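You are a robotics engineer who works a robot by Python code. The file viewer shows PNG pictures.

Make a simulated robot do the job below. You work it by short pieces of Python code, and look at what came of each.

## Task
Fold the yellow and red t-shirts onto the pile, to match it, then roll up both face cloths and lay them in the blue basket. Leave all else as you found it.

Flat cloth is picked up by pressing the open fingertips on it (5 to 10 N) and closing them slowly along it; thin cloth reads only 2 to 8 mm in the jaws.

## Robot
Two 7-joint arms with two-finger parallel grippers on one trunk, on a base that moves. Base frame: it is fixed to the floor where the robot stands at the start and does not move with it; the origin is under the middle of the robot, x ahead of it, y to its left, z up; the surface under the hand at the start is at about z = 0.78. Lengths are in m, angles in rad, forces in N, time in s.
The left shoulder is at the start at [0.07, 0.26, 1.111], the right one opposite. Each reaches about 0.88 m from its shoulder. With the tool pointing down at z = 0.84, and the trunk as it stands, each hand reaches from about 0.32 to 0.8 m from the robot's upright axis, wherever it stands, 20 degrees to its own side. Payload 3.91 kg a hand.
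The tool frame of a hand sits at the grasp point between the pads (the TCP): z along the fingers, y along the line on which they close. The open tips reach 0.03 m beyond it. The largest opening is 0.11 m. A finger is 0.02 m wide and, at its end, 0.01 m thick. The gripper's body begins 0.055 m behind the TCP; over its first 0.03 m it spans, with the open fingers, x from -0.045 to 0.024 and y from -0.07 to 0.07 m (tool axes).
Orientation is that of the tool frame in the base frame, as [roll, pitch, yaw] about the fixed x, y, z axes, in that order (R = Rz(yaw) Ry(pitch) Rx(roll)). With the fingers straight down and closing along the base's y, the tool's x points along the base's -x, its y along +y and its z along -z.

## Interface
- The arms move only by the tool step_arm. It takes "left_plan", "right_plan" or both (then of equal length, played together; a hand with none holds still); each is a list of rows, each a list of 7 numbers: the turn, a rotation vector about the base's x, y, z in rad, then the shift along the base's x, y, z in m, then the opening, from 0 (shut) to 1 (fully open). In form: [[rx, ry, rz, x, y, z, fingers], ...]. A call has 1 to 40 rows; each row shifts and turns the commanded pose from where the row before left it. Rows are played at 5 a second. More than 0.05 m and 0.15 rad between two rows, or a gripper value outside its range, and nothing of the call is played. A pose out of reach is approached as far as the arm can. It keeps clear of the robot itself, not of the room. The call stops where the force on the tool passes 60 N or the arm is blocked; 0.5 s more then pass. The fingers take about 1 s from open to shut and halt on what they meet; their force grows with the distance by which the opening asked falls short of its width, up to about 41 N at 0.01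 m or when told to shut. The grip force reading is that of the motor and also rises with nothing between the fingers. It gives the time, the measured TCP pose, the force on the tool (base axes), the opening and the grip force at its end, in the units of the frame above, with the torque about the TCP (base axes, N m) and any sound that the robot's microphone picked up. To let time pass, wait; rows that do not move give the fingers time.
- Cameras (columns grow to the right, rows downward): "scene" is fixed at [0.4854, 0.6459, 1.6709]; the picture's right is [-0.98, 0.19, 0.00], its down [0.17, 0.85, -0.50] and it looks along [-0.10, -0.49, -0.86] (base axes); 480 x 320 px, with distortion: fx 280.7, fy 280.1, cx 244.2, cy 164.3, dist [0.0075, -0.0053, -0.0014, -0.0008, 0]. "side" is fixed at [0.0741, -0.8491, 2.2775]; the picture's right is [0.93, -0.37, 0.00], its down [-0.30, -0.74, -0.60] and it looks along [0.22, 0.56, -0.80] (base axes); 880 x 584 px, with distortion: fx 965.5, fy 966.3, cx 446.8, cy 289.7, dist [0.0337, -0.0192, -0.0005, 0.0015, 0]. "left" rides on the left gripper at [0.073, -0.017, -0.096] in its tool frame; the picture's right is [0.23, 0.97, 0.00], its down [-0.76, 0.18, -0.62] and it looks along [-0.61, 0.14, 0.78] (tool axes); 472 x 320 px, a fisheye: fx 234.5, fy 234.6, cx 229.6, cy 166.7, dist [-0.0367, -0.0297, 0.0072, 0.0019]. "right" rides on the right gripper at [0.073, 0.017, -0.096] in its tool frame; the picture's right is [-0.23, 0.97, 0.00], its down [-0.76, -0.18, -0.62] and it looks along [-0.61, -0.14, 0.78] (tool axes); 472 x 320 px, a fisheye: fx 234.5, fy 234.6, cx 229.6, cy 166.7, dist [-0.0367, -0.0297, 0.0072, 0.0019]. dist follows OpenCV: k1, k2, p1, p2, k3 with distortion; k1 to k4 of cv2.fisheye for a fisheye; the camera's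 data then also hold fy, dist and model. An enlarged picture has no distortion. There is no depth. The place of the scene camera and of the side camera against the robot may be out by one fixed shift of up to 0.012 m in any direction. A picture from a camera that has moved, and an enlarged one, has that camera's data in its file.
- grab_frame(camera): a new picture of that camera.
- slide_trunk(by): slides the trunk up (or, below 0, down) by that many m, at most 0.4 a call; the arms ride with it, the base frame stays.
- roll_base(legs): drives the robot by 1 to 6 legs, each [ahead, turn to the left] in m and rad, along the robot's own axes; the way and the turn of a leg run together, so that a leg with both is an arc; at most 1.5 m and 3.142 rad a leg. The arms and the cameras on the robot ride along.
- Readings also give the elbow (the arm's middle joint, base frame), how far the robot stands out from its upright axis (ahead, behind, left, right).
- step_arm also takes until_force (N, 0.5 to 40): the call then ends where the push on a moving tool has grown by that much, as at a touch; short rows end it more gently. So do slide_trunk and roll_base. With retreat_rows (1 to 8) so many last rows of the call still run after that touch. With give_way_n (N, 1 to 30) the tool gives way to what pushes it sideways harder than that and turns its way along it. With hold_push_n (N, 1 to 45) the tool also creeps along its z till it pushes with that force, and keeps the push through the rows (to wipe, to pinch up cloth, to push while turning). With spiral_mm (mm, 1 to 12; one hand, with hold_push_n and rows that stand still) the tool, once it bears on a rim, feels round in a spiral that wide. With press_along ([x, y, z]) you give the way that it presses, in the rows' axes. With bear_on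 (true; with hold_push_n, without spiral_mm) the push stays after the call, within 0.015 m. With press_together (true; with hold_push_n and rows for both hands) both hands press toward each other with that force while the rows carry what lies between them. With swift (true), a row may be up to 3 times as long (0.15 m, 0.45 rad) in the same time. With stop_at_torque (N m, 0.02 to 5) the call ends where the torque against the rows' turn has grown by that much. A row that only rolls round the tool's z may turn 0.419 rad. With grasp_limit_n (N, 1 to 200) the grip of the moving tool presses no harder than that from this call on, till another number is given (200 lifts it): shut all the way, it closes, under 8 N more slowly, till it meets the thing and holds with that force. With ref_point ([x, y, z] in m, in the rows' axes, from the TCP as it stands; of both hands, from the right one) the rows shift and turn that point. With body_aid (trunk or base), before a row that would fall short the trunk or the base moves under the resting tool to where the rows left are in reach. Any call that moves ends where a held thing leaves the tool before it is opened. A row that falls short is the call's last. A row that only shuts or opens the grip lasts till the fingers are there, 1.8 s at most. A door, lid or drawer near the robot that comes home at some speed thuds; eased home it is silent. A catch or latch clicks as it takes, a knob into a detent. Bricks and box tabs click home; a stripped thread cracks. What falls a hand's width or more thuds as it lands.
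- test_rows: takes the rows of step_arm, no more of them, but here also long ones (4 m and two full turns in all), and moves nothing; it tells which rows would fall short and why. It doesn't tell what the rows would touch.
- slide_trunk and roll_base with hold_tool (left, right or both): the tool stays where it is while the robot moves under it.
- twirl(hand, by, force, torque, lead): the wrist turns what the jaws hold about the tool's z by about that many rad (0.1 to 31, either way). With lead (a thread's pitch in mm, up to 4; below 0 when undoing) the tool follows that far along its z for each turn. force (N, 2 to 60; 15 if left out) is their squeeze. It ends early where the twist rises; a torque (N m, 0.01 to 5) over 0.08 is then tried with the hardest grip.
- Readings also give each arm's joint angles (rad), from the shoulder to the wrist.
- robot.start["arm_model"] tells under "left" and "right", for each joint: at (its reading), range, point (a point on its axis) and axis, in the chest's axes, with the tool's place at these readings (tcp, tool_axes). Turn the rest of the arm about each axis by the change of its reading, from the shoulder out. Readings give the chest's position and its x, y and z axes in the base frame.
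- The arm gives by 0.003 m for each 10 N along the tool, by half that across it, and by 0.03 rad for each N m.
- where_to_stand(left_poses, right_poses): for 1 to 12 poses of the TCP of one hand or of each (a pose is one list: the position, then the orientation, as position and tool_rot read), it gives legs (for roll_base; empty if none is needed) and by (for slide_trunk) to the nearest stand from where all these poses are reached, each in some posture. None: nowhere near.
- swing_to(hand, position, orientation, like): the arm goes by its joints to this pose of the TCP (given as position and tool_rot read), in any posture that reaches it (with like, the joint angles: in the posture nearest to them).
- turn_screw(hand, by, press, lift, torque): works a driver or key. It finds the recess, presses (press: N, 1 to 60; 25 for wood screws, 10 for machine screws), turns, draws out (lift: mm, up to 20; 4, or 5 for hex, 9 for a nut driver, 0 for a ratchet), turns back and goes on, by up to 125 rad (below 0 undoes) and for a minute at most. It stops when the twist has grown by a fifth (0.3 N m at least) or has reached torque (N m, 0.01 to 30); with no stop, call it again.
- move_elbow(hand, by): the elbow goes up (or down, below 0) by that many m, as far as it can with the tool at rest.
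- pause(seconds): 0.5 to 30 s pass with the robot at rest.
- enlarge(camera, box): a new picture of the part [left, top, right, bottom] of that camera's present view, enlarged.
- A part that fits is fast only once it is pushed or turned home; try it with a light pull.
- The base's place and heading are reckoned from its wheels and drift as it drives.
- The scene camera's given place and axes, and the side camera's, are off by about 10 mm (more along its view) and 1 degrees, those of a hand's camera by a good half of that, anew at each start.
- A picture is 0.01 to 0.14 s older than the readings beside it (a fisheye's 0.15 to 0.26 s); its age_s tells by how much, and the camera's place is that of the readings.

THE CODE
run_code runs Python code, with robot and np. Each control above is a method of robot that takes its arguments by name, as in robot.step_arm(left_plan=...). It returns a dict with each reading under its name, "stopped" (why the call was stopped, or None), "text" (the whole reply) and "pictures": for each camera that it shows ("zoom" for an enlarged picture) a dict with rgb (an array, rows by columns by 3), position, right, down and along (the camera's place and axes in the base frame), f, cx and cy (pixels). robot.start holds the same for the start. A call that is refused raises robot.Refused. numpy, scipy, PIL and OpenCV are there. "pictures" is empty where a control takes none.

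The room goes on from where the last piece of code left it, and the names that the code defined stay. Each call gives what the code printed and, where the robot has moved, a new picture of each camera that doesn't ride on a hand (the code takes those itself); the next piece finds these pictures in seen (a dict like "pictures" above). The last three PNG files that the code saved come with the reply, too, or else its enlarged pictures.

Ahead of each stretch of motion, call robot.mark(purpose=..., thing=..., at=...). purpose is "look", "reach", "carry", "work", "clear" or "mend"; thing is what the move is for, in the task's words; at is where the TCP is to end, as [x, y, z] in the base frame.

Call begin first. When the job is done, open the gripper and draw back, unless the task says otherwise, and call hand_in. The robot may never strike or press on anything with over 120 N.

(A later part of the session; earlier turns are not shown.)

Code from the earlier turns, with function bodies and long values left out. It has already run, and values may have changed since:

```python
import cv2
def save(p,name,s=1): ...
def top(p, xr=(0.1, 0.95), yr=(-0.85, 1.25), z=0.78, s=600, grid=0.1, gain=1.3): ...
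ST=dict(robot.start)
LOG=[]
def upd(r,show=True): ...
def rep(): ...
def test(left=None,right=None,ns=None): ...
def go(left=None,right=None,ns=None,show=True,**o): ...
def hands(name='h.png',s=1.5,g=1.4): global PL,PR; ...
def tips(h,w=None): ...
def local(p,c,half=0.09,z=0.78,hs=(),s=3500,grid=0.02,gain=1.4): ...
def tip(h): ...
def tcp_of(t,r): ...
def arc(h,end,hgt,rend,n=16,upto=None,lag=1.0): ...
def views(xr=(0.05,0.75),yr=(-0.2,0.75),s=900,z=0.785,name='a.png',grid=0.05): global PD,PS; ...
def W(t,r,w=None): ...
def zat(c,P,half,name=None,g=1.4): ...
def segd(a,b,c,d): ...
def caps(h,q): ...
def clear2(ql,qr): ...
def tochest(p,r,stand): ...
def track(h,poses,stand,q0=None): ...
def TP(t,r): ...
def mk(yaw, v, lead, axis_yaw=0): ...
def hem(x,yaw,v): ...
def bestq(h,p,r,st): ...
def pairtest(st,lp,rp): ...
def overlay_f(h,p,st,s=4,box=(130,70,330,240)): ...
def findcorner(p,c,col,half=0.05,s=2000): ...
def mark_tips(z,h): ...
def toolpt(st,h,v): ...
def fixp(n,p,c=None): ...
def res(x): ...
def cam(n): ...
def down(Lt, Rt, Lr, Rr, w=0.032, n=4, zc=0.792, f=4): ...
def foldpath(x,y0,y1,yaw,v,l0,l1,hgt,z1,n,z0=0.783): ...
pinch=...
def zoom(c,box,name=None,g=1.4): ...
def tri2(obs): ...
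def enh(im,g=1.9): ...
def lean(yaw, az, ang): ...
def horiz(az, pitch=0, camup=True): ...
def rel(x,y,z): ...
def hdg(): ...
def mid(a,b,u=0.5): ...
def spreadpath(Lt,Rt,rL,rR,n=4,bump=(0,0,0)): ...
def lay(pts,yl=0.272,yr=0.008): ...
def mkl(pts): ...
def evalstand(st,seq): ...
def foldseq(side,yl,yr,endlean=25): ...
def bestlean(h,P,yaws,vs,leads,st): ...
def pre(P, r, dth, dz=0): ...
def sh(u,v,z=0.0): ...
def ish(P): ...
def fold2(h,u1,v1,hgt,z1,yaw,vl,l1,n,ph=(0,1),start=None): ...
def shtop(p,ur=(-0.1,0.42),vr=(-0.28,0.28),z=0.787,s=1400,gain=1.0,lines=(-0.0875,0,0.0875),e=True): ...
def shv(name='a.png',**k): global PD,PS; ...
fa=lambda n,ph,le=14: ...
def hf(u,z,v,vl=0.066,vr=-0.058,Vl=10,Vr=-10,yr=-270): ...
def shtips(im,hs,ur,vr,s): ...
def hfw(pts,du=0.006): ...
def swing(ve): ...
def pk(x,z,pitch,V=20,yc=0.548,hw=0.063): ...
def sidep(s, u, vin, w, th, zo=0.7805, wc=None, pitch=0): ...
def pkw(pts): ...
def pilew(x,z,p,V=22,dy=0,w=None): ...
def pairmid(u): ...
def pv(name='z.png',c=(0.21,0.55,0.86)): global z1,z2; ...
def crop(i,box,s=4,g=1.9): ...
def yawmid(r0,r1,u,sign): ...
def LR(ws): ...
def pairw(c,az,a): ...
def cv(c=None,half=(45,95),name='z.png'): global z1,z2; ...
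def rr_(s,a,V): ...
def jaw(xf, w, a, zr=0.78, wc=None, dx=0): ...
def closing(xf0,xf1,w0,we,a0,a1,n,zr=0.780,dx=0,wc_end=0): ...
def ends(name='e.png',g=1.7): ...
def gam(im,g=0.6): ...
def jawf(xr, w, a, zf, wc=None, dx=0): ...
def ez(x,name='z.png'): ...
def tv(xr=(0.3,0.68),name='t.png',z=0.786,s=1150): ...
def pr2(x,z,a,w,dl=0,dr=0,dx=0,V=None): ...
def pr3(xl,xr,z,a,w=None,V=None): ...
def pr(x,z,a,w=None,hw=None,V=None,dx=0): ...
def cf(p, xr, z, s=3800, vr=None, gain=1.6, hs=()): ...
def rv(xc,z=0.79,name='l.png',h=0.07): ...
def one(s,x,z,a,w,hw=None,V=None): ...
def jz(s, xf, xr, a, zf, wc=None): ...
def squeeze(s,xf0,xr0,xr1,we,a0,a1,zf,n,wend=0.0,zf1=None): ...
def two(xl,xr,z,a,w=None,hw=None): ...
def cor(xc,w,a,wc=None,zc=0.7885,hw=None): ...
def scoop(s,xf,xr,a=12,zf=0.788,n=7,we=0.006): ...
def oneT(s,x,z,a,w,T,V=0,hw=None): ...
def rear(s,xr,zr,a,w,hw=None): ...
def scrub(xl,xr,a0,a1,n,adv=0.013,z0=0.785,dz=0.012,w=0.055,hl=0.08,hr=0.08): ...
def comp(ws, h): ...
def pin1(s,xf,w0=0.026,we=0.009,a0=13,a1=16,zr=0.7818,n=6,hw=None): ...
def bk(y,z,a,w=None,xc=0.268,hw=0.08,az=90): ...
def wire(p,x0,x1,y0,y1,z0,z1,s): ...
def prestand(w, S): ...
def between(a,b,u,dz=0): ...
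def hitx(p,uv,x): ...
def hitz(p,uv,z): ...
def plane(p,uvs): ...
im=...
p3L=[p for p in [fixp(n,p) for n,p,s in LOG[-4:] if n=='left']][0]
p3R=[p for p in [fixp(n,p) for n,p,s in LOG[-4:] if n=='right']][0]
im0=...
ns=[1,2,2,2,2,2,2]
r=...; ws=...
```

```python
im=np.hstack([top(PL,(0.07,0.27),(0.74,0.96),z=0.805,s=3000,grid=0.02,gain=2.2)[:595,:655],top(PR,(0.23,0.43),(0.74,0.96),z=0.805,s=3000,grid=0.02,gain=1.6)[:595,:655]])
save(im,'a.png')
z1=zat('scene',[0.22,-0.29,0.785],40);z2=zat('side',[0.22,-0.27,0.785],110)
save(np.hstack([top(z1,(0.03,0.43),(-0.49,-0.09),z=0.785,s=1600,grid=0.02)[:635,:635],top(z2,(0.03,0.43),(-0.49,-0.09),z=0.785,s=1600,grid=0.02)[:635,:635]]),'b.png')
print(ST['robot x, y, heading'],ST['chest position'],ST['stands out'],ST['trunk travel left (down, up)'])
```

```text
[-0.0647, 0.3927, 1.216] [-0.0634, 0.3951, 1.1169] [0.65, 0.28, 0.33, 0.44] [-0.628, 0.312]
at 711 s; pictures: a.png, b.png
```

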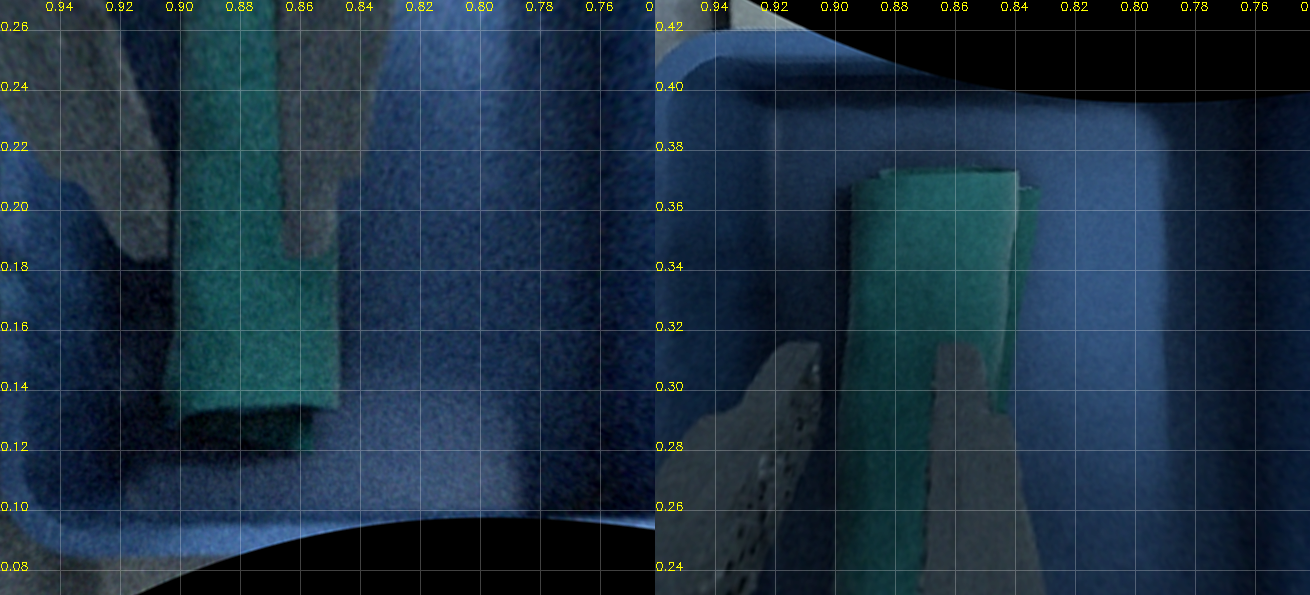

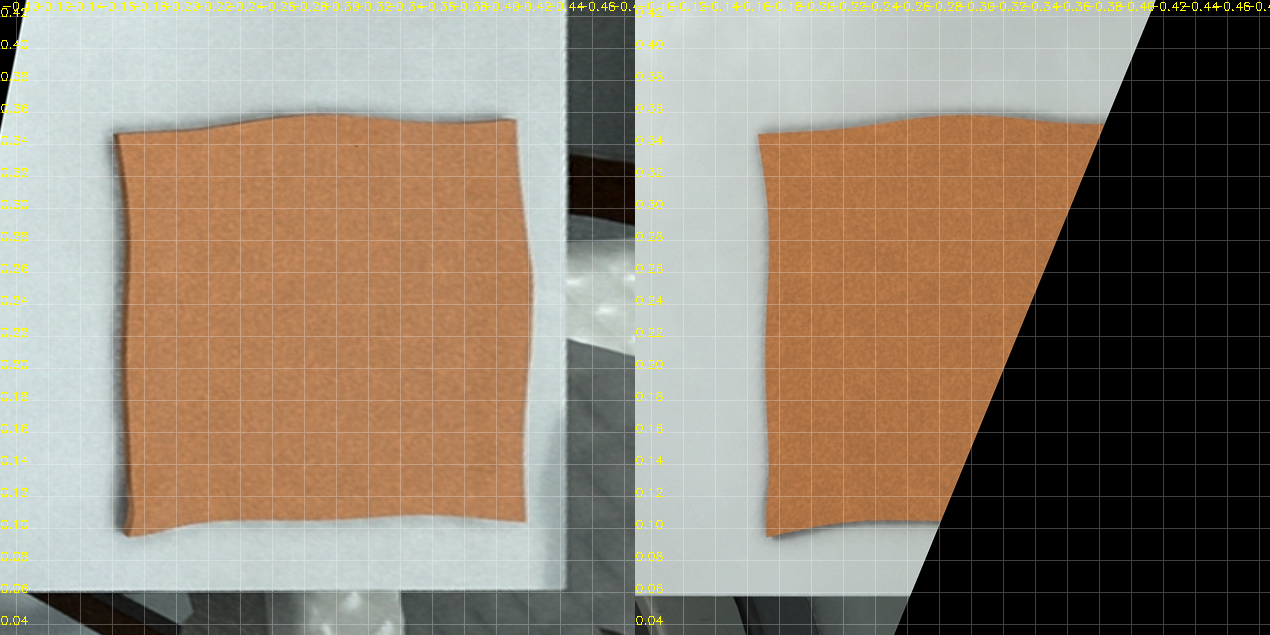

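```python
bx,by,h=ST['robot x, y, heading'];D=0.27
Sx,Sy=bx-D*np.cos(h),by-D*np.sin(h);print(Sx,Sy)
AZ,X0,YC,HW,VV=-90,0.228,-0.170,0.082,4
for hd in(-45,-55,-65):
    S=(Sx,Sy,hd)
    seq=[pr(X0+0.034,0.95,0,0.04),pr(X0+0.034,0.775,0,0.04),pr(X0-0.02,1.045,10,0.04)]
    seq=[(prestand(l,S),prestand(r,S)) for l,r in seq]
    print(hd,np.round(seq[0][0][0],3),np.round(seq[0][1][0],3))
    r=test(*LR(seq),[12,6,8])
```

```text
-0.15849783383173097 0.13951633866207913
-45 [0.052 0.962 0.98 ] [0.12  0.813 0.98 ]
{'left_plan': (np.float64(0.0656), np.float64(0.095), 26), 'right_plan': (np.float64(0.0656), np.float64(0.095), 26)}
every row is in reach
-55 [-0.049  0.973  0.98 ] [0.045 0.839 0.98 ]
{'left_plan': (np.float64(0.0656), np.float64(0.081), 26), 'right_plan': (np.float64(0.0656), np.float64(0.08), 26)}
every row is in reach
-65 [-0.15   0.967  0.98 ] [-0.034  0.851  0.98 ]
{'left_plan': (np.float64(0.0656), np.float64(0.066), 26), 'right_plan': (np.float64(0.0656), np.float64(0.066), 26)}
every row is in reach
at 711 s; pictures: scene, side
```

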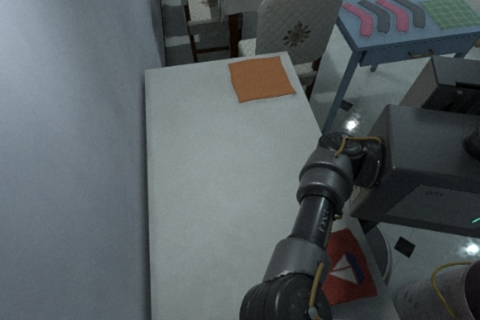

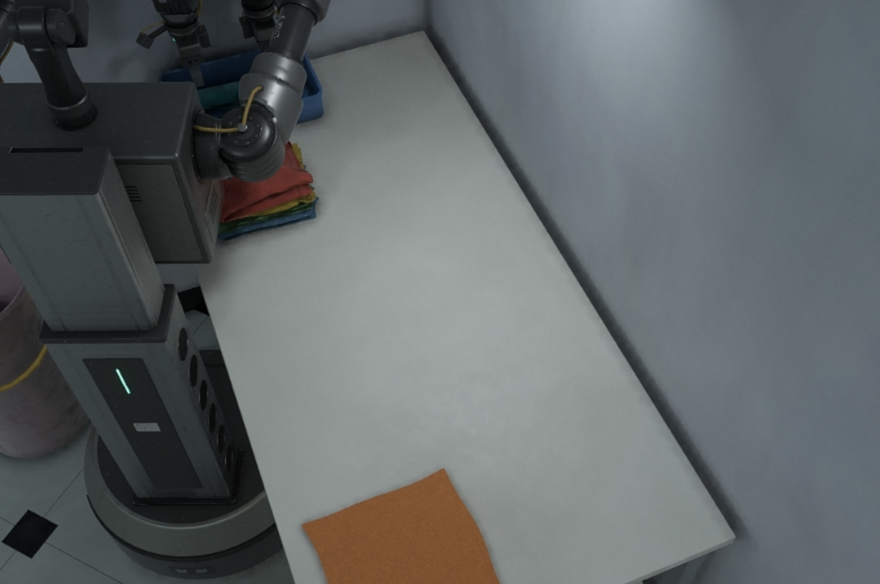

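```python
robot.mark(purpose='clear',thing='teal face cloth roll',at=[0.14,0.78,0.99])
ws=[bk(0.85,0.905,0,0.034,xc=0.235,az=84),bk(0.775,0.96,0,0.04,xc=0.14,hw=0.082,az=42)]
r=test(*LR(ws),[2,6])
if 'every row' in r['text']:
    go(*LR(ws),[2,6],show=False)
    robot.mark(purpose='reach',thing='orange face cloth',at=[0.228,-0.204,0.87])
    r=upd(robot.roll_base(legs=[[-0.27,0],[0,float(np.radians(-48)-ST['robot x, y, heading'][2])]]))
    print(ST['robot x, y, heading'],ST['chest position'])
    hands('h.png')
```

```text
{'left_plan': (np.float64(0.0319), np.float64(0.122), 8), 'right_plan': (np.float64(0.0361), np.float64(0.122), 8)}
every row is in reach
t 719.4 stopped None
  left [ 0.1369 -0.2186  0.9893] rv [ 4.000e-01 -1.000e-01 -1.697e+02] F [0.6, 0.3, 0.2] w 0.0391 gf 0.0 q [ 2.2   0.01 -1.99  1.78 -1.04  0.53  1.31] el [0.262, -0.018, 1.332]
  right [-0.024  -0.2472  0.9903] rv [ 0.4 -0.3 10.3] F [0.2, -0.4, 0.0] w 0.0383 gf 0.0 q [ 2.17  0.37 -1.82  2.27 -1.18  0.42  2.4 ] el [-0.22, -0.379, 1.319]
[-0.1559, 0.1417, -0.911] [-0.1578, 0.141, 1.1183]
at 719 s; pictures: scene, side, h.png
```

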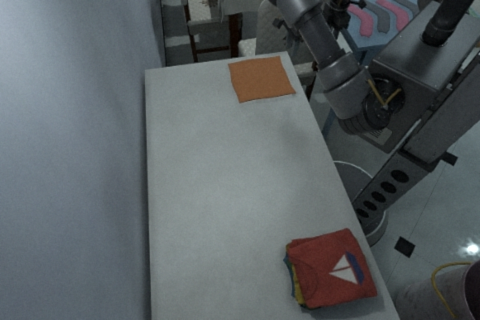

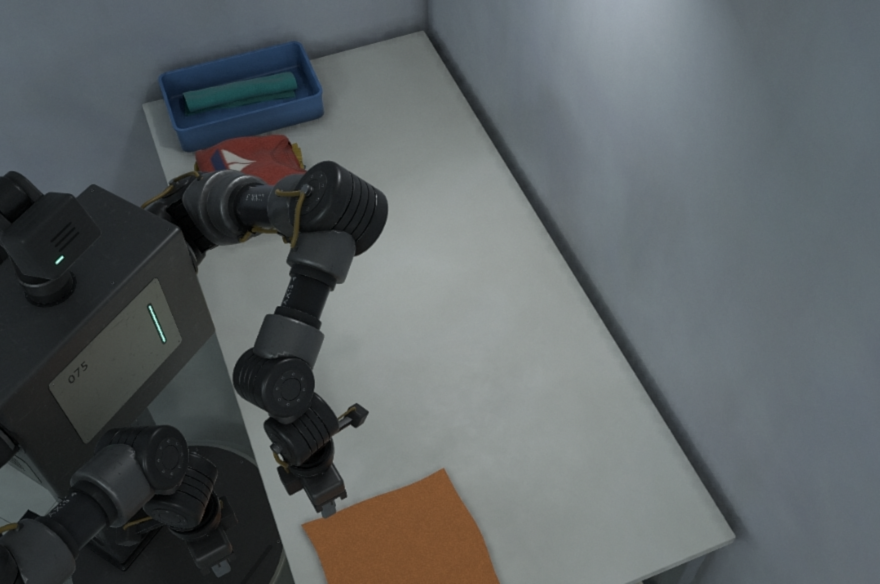

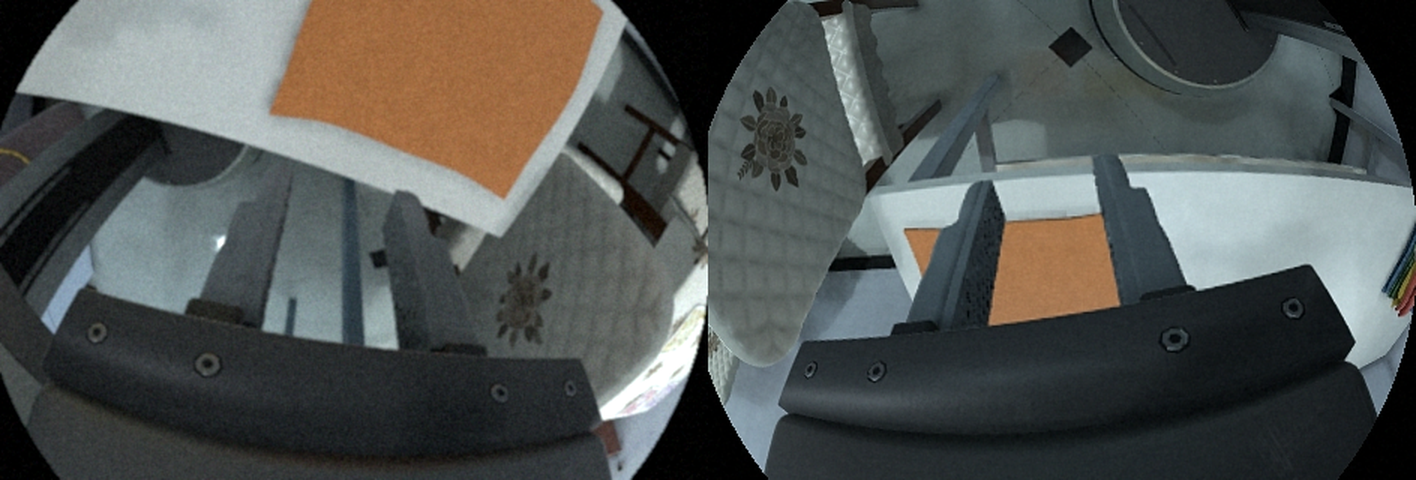

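```python
save(np.hstack([top(PL,(0.03,0.43),(-0.49,-0.09),z=0.786,s=1600,grid=0.02)[:635,:635],top(PR,(0.03,0.43),(-0.49,-0.09),z=0.786,s=1600,grid=0.02)[:635,:635]]),'b.png')
z=zat('side',[0.26,0.80,0.81],60,'z.png',1.8)
```

```text
at 719 s; pictures: b.png, z.png
```

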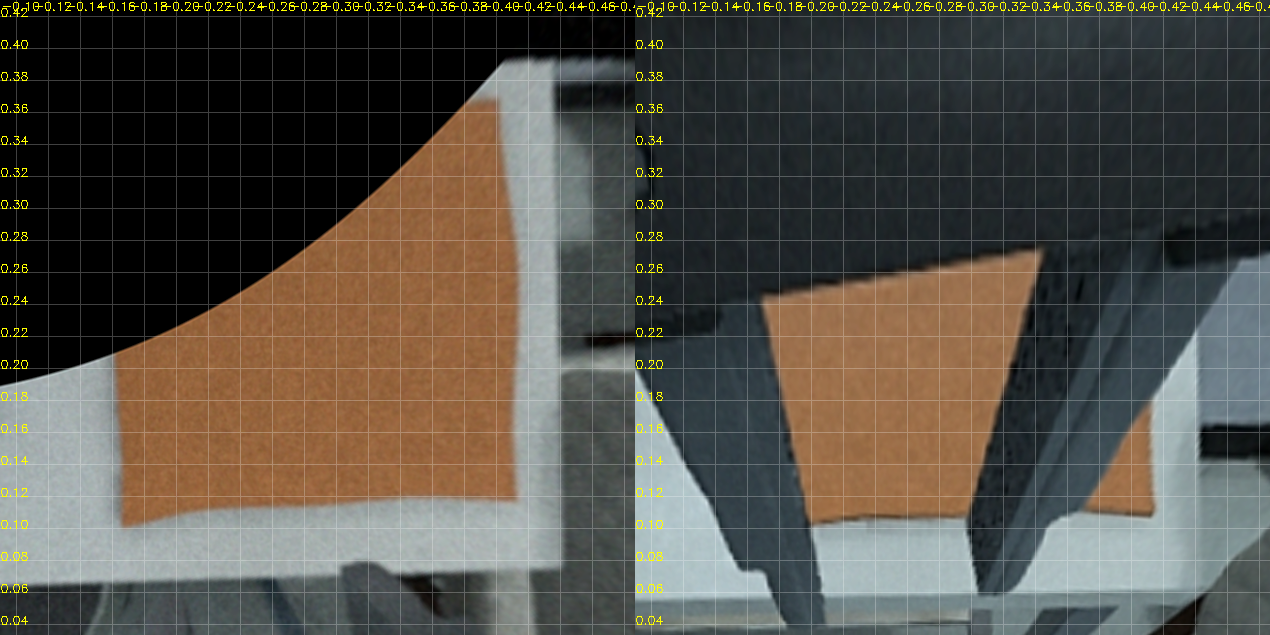

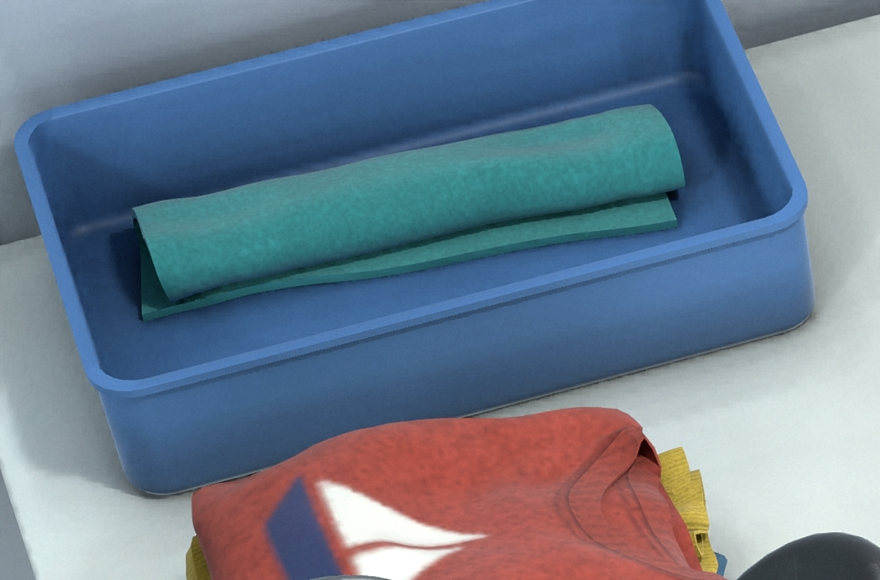

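```python
AZ,X0,YC,HW,VV=-89,0.233,-0.163,0.082,4
ws=[pr(X0+0.034,0.835,0,0.04)]
r=test(*LR(ws),[7])
if 'every row' in r['text']:
    go(*LR(ws),[7]);hands('h.png');rv(X0+0.03,z=0.786,h=0.06)
```

```text
{'left_plan': (np.float64(0.0313), np.float64(0.023), 7), 'right_plan': (np.float64(0.0316), np.float64(0.023), 7)}
every row is in reach
t 722.1 stopped None
  left [ 0.3158 -0.1961  0.8637] rv [   0.3    0.3 -178.9] F [0.8, 0.4, -0.1] w 0.0391 gf 0.0 q [ 1.93  0.28 -2.19  1.64 -1.04  0.3   0.7 ] el [0.371, 0.014, 1.231]
  right [ 0.1523 -0.1981  0.8653] rv [0.2 0.2 1.2] F [0.2, -0.2, 0.0] w 0.0383 gf 0.0 q [ 1.87 -0.13 -1.95  1.65 -1.13  0.27  2.42] el [-0.041, -0.3099, 1.218]
["left joints allow a turn about the tool's z of: [3.84, -2.443]", "right joints allow a turn about the tool's z of: [0.698, -3.665]"]
at 722 s; pictures: scene, side, h.png, l.png
```

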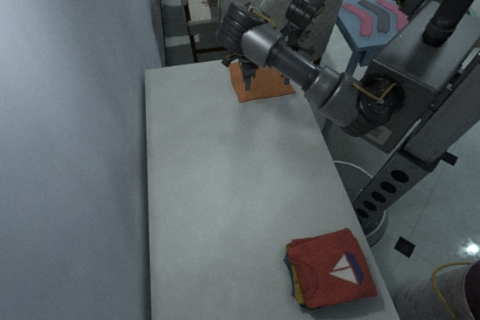

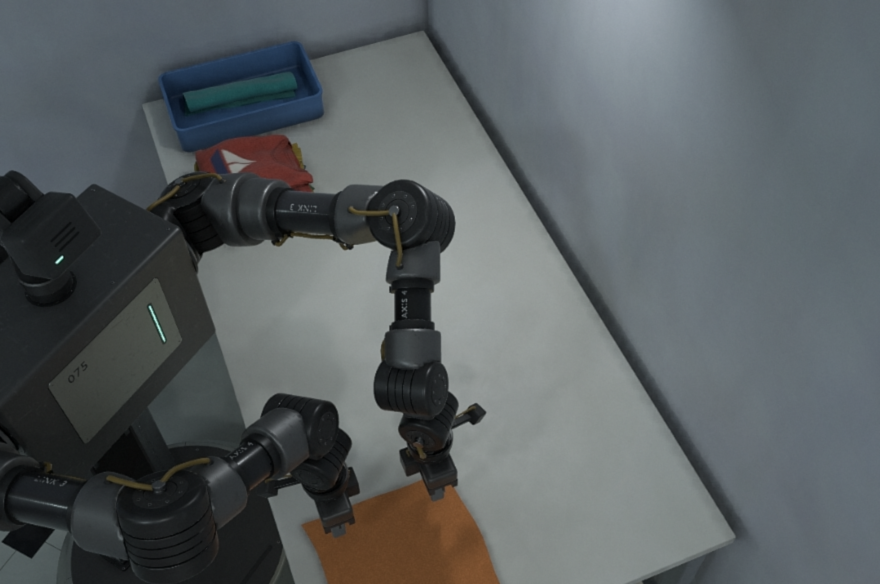

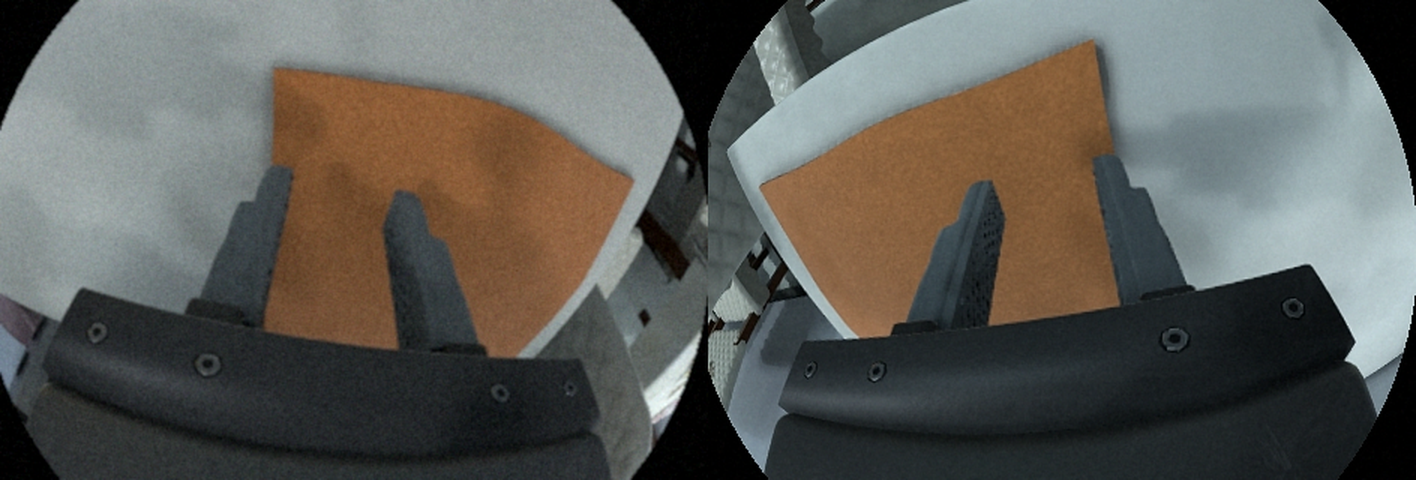

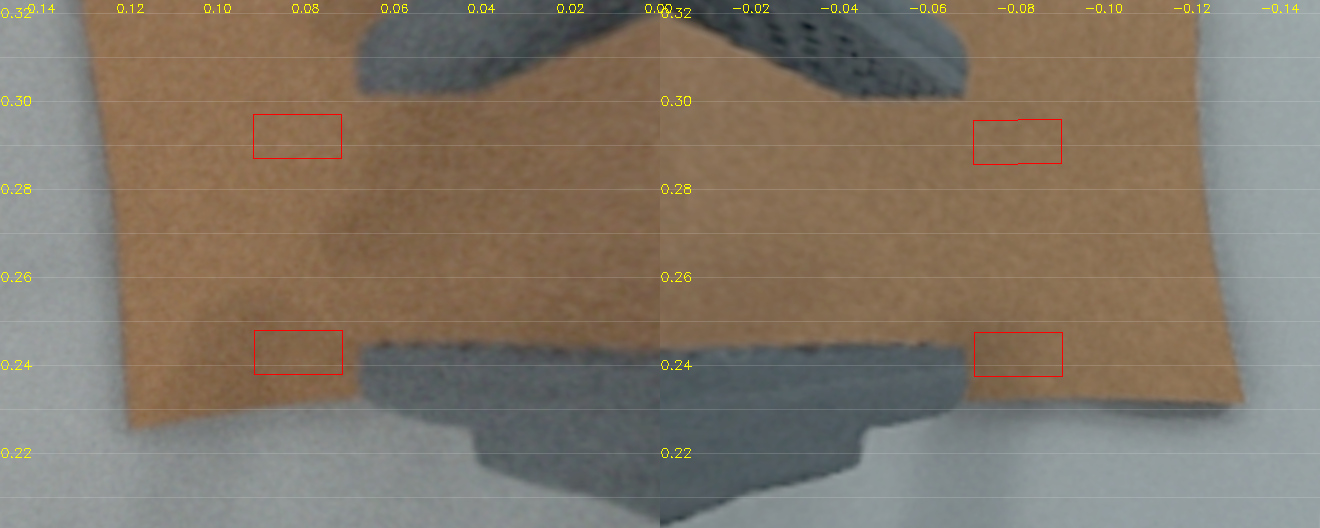

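```python
l,r_=pr(X0+0.0325,0.79,0,0.04)
Lt=l[0]+l[1].apply([0,0,0.03]);Rt=r_[0]+r_[1].apply([0,0,0.03])
robot.mark(purpose='reach',thing='orange face cloth',at=[float(v) for v in l[0]])
ok=down(Lt,Rt,l[1],r_[1],w=0.04,n=3)
rep()
if ok:
    robot.mark(purpose='work',thing='orange face cloth',at=[float(v) for v in l[0]])
    pinch({'left':None,'right':None},n=8,pre=2,post=2)
    hands('h.png')
    a=zoom('left',[165,40,315,190]);b=zoom('right',[150,30,300,180])
    save(gam(np.hstack([a['rgb'],b['rgb']]),0.8),'l.png',1.4)
```

```text
{'left_plan': (np.float64(0.0139), np.float64(0.002), 3), 'right_plan': (np.float64(0.0144), np.float64(0.002), 3)}
every row is in reach
STOP: stopped in row 4 (left hand): the force on the tool changed by as much as was asked; the commanded pose now lies on the row's line, as far along as the tool got
t 724.6 stopped stopped in row 4 (left hand): the force on the tool changed by as much as was asked; the commanded pose now lies on the row's line, as far along as the tool got
  left [ 0.3158 -0.194   0.8152] rv [  -0.4   -0.5 -178.9] F [0.4, 0.1, 1.5] w 0.0391 gf 0.1 q [ 1.83  0.28 -2.2   1.61 -1.    0.22  0.68] el [0.378, 0.008, 1.195]
  right [ 0.1514 -0.1964  0.8152] rv [-0.4 -0.1  1.2] F [0.0, -0.3, 1.0] w 0.0383 gf 0.0 q [ 1.77 -0.15 -2.    1.62 -1.1   0.17  2.41] el [-0.031, -0.311, 1.18]
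t 732.9 stopped None
  left [ 0.315  -0.1938  0.8142] rv [   0.4    0.  -178.8] F [0.9, 1.1, 6.8] w 0.0065 gf 4.6 q [ 1.83  0.28 -2.2   1.61 -1.    0.22  0.68] el [0.376, 0.006, 1.194]
  right [ 0.1516 -0.1963  0.8139] rv [ 0.  -0.3  1. ] F [-0.2, -0.7, 7.1] w 0.0067 gf 4.6 q [ 1.77 -0.14 -2.    1.62 -1.1   0.17  2.4 ] el [-0.032, -0.312, 1.178]
["left joints allow a turn about the tool's z of: [3.84, -2.443]", "right joints allow a turn about the tool's z of: [0.698, -3.491]"]
at 733 s; pictures: scene, side, h.png, l.png
```

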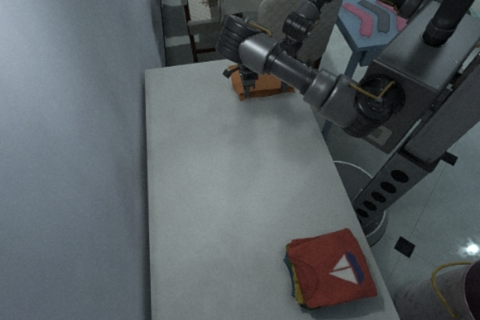

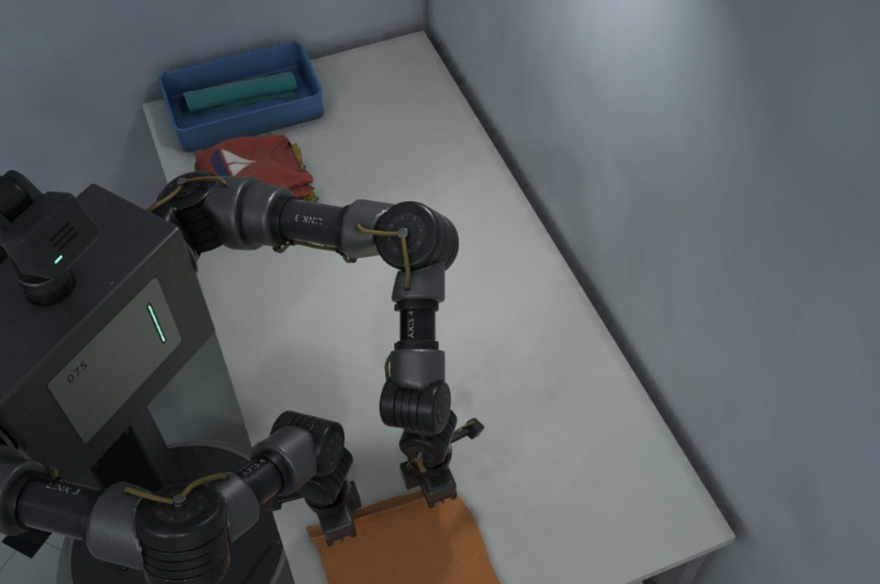

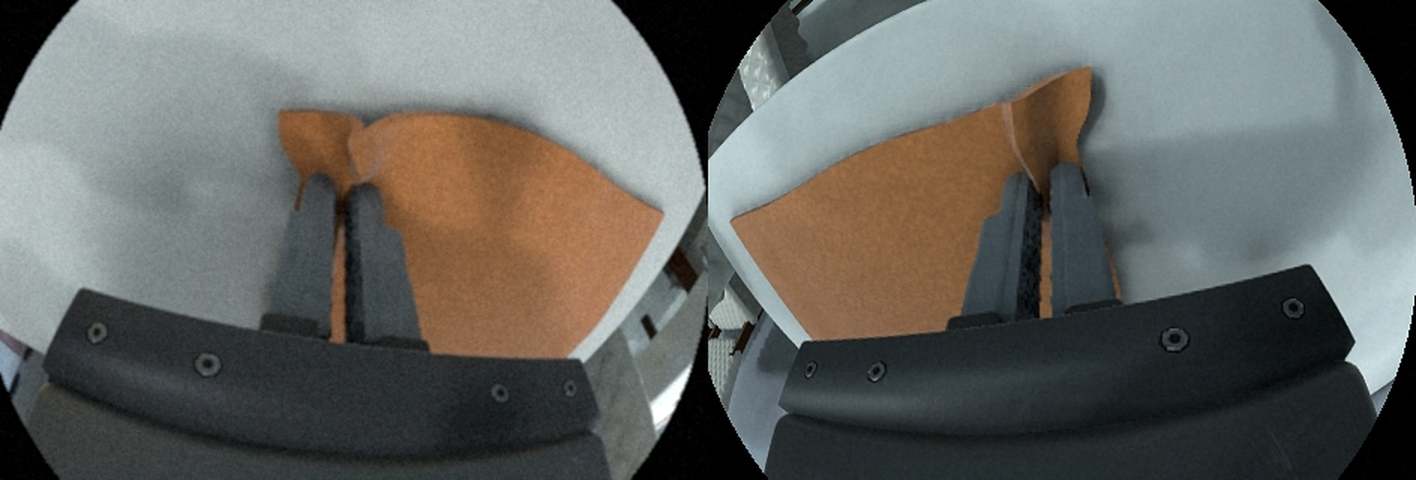

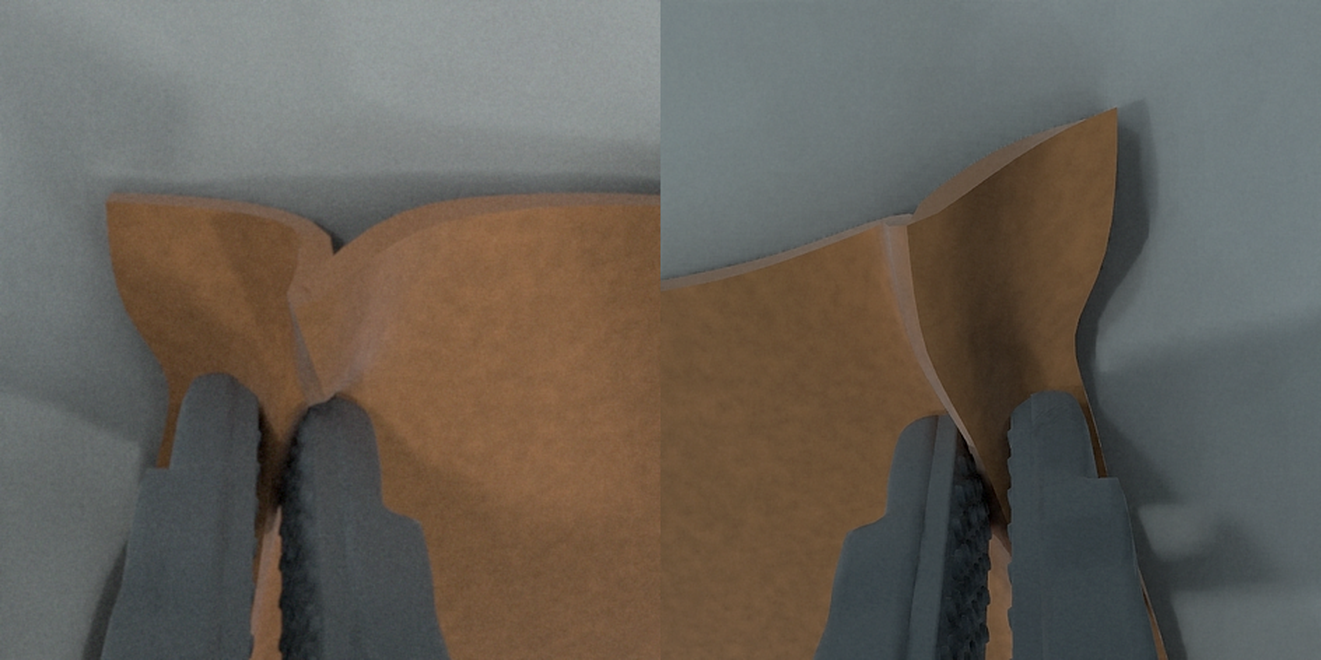

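```python
bx,by,h=ST['robot x, y, heading']
up=pr(X0+0.035,0.87,4)
DXB=bx+0.084
AZ,X0,YC,HW,VV=0,0.416+DXB,by+0.015,0.082,4
hang=[prestand(w,(bx,by,0)) for w in pr(0.275+DXB,1.045,10)]
m=tuple(between(up[i],hang[i],0.4,0.04) for i in(0,1))
print(DXB,[np.round(w[0],3) for w in hang],np.linalg.norm(m[0][0]-m[1][0]))
ws=[up,m,tuple(hang)];ns=[3,4,4]
robot.mark(purpose='carry',thing='orange face cloth',at=[0.275+DXB,YC,1.075])
r=test(*LR(ws),ns)
if 'every row' in r['text']:
    go(*LR(ws[:1]),ns[:1])
    if min(ST['left_grip_width'],ST['right_grip_width'])>0.003:
        go(*LR(ws[1:]),ns[1:],show=False)
        upd(robot.roll_base(legs=[[0,float(-h)]]));print(ST['robot x, y, heading'],ST['chest position'])
    hands('h.png');cv([0.275+DXB,YC,0.93],(70,140))
```

```text
-0.0719 [array([ 0.144, -0.087,  1.075]), array([ 0.014, -0.187,  1.075])] 0.1559581596875584
{'left_plan': (np.float64(0.0385), np.float64(0.098), 11), 'right_plan': (np.float64(0.033), np.float64(0.098), 11)}
every row is in reach
t 734.4 stopped None
  left [ 0.3157 -0.1985  0.8971] rv [  -0.4    6.1 -179.1] F [-0.2, 0.4, 0.0] w 0.0041 gf 41.2 q [ 1.97  0.25 -2.16  1.57 -1.14  0.43  0.64] el [0.359, 0.008, 1.247]
  right [ 0.1516 -0.2012  0.8974] rv [3.7 0.3 1. ] F [1.0, -0.3, -0.5] w 0.0043 gf 40.7 q [ 1.91 -0.08 -1.9   1.65 -1.15  0.36  2.38] el [-0.055, -0.32, 1.233]
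["left joints allow a turn about the tool's z of: [3.84, -2.443]", "right joints allow a turn about the tool's z of: [0.698, -4.538]"]
t 739.6 stopped None
  left [0.2079 0.2397 1.0741] rv [ -7.7   8.  -90. ] F [-0.1, -0.8, -0.2] w 0.004 gf 40.2 q [ 2.3   0.31 -1.73  2.1  -1.2   0.8   1.88] el [0.192, 0.486, 1.362]
  right [0.2079 0.0755 1.0744] rv [ 8.3  8.1 89.6] F [0.4, 1.7, -0.2] w 0.0041 gf 41.4 q [ 2.26  0.23 -1.67  2.03 -1.23  0.8   1.9 ] el [0.203, -0.175, 1.356]
[-0.1589, 0.1431, -0.003] [-0.1574, 0.1416, 1.1187]
at 741 s; pictures: scene, side, h.png, z.png
```

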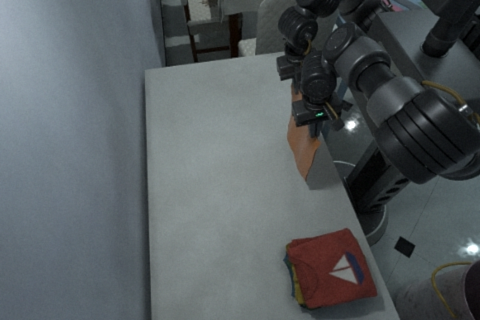

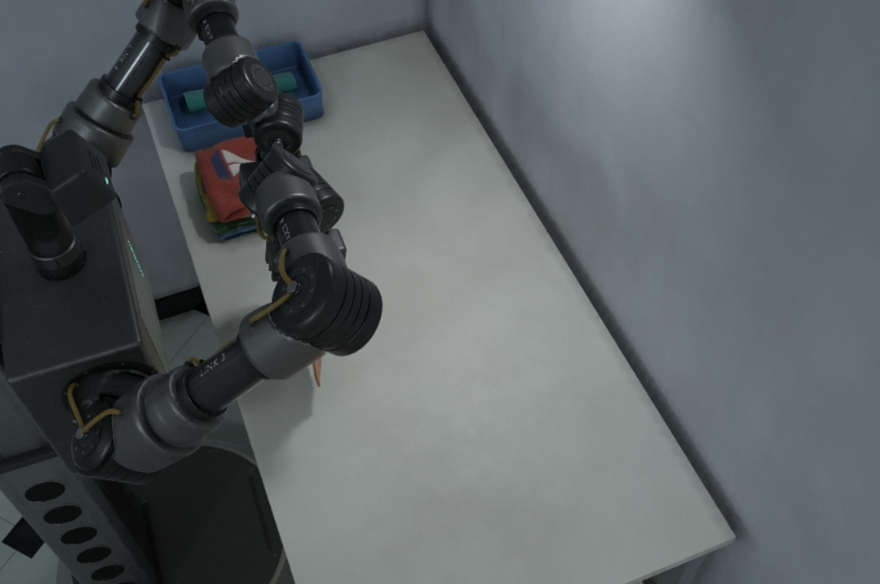

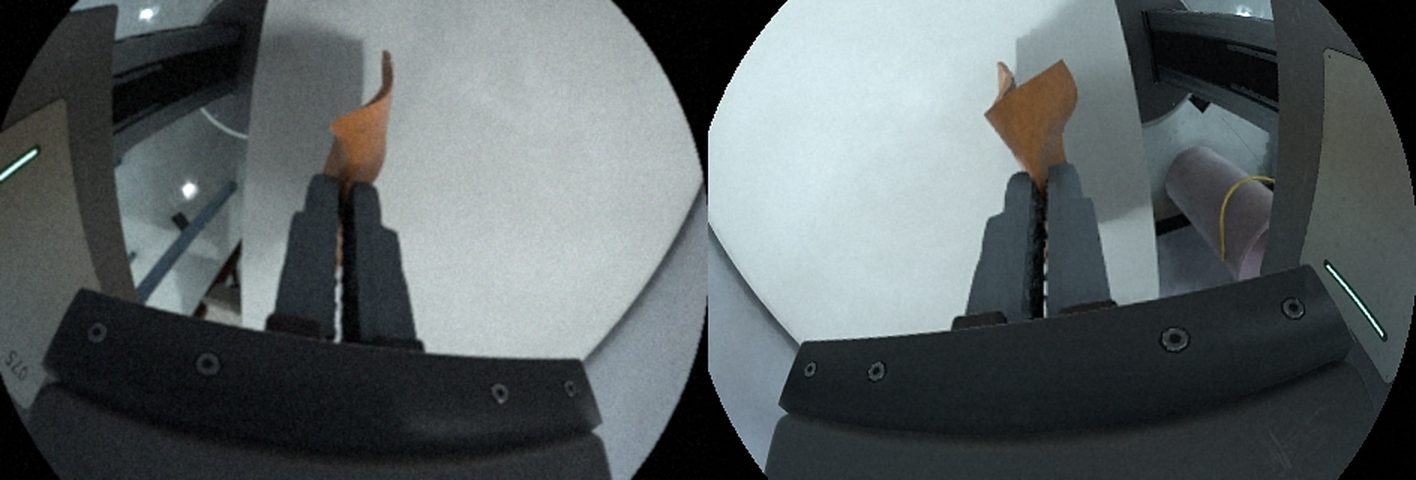

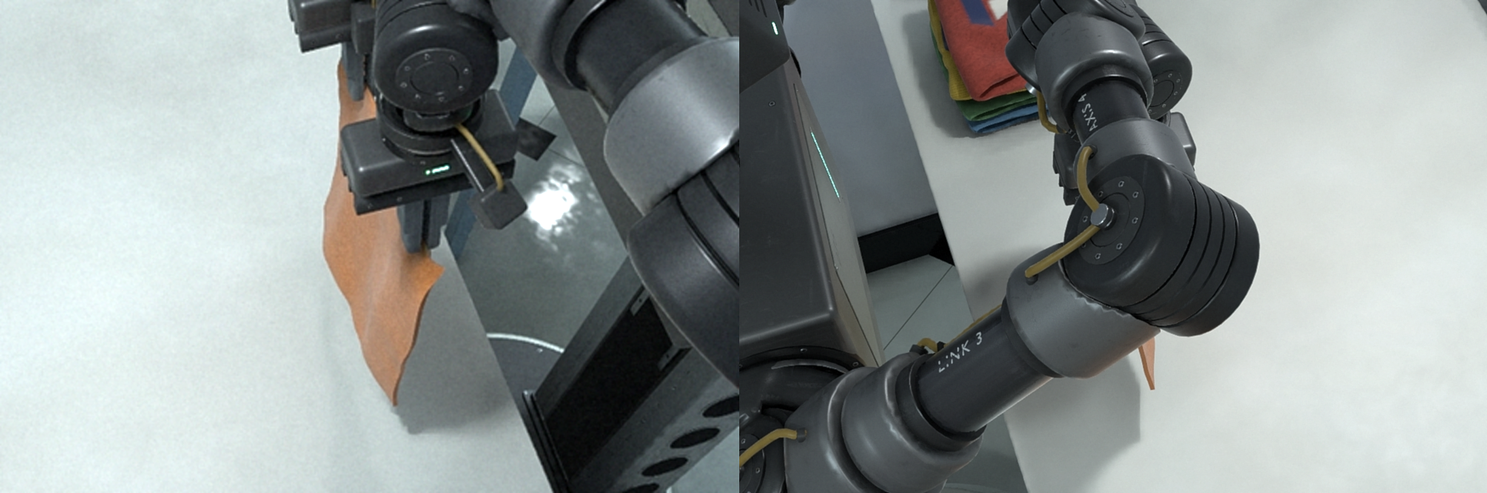

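```python
a=zoom('left',[165,20,315,170]);b=zoom('right',[150,10,300,160])
save(gam(np.hstack([a['rgb'],b['rgb']]),0.8),'l.png',1.4)
D=ST['robot x, y, heading'][0]+0.084;print(D,YC)
P1=[(0.275,1.018,14),(0.32,0.976,14),(0.393,0.916,12),(0.46,0.865,6),(0.496,0.834,-10),(0.497,0.823,-30),(0.490,0.818,-51)];n1=[2,3,4,4,3,3,3]
P2=[(0.488,0.809,-51),(0.481,0.802,-52),(0.470,0.7985,-52)]
r=test(*LR([pr(x+D,z,a) for x,z,a in P1+P2]),n1+[1,1,2])
for p,uv in((PL,(386/1.5,51/1.5)),):
    pass
```

```text
-0.07490000000000001 0.1567
{'left_plan': (np.float64(0.024), np.float64(0.122), 26), 'right_plan': (np.float64(0.024), np.float64(0.122), 26)}
every row is in reach
at 741 s; pictures: scene, side, l.png
```

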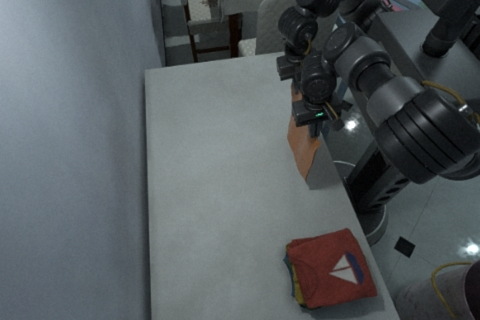

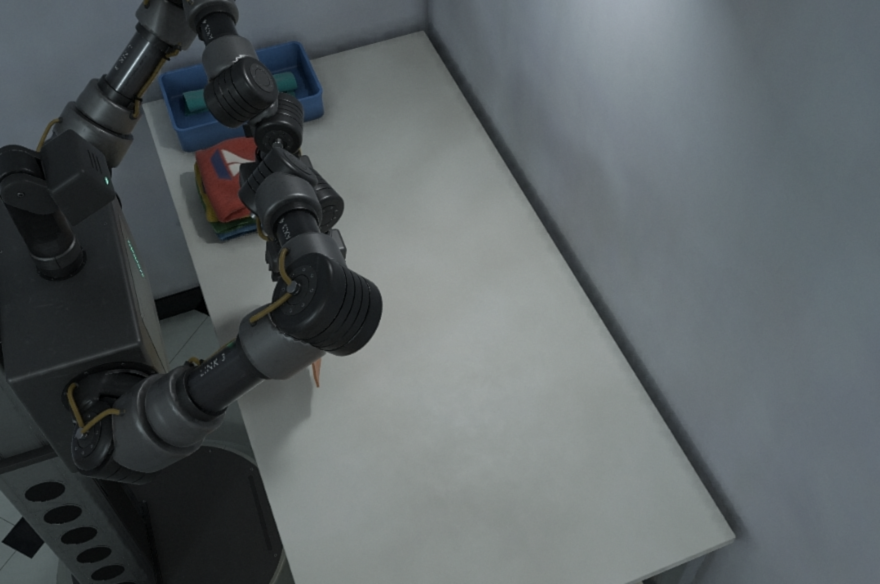

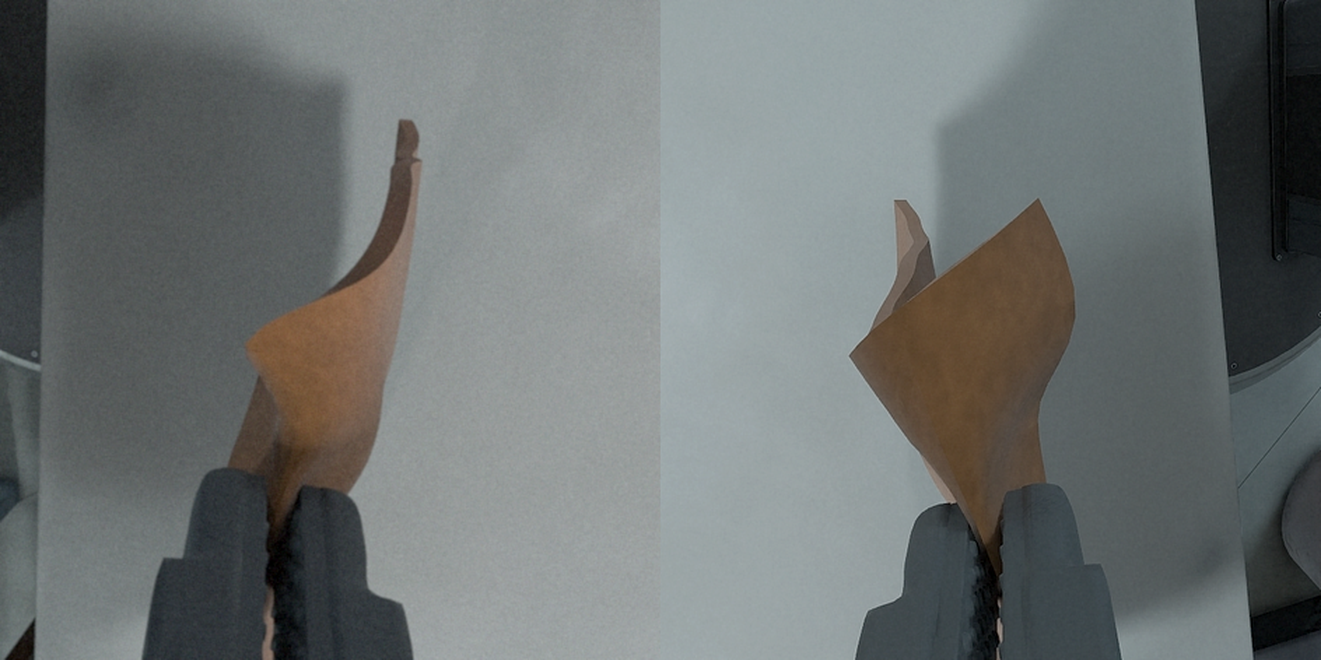

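```python
robot.mark(purpose='work',thing='orange face cloth',at=[0.47+D,YC,0.837])
go(*LR([pr(x+D,z,a) for x,z,a in P1]),n1)
hands('h.png')
def ez2(x,name='z.png'):
    a=zoom('left',[175,35,295,155]);b=zoom('right',[165,25,285,145])
    c=zat('scene',[x,YC+0.10,0.80],27);d=zat('side',[x,YC-0.13,0.80],49)
    c2=cv2.resize(c['rgb'][70:250,150:330],(472,472),interpolation=cv2.INTER_CUBIC);d2=cv2.resize(d['rgb'][110:470,260:620],(472,472),interpolation=cv2.INTER_CUBIC)
    save(gam(np.vstack([np.hstack([a['rgb'],b['rgb']]),np.hstack([c2,d2])]),0.8),name,1.1)
ez2(0.49+D)
```

```text
t 747.1 stopped None
  left [0.3913 0.2405 0.8374] rv [ 36.8 -42.7 -85. ] F [0.0, -0.8, 0.1] w 0.004 gf 41.1 q [ 1.79  0.06 -2.26  2.08 -1.2  -0.96  2.06] el [0.288, 0.4, 1.182]
  right [0.3917 0.0725 0.8369] rv [-37.  -42.9  84.9] F [0.6, 0.1, -1.2] w 0.0041 gf 41.3 q [ 1.79 -0.03 -2.25  2.02 -1.23 -0.91  2.1 ] el [0.284, -0.085, 1.181]
["left joints allow a turn about the tool's z of: [5.061, -1.047]", "right joints allow a turn about the tool's z of: [0.873, -5.236]"]
at 747 s; pictures: scene, side, h.png, z.png
```

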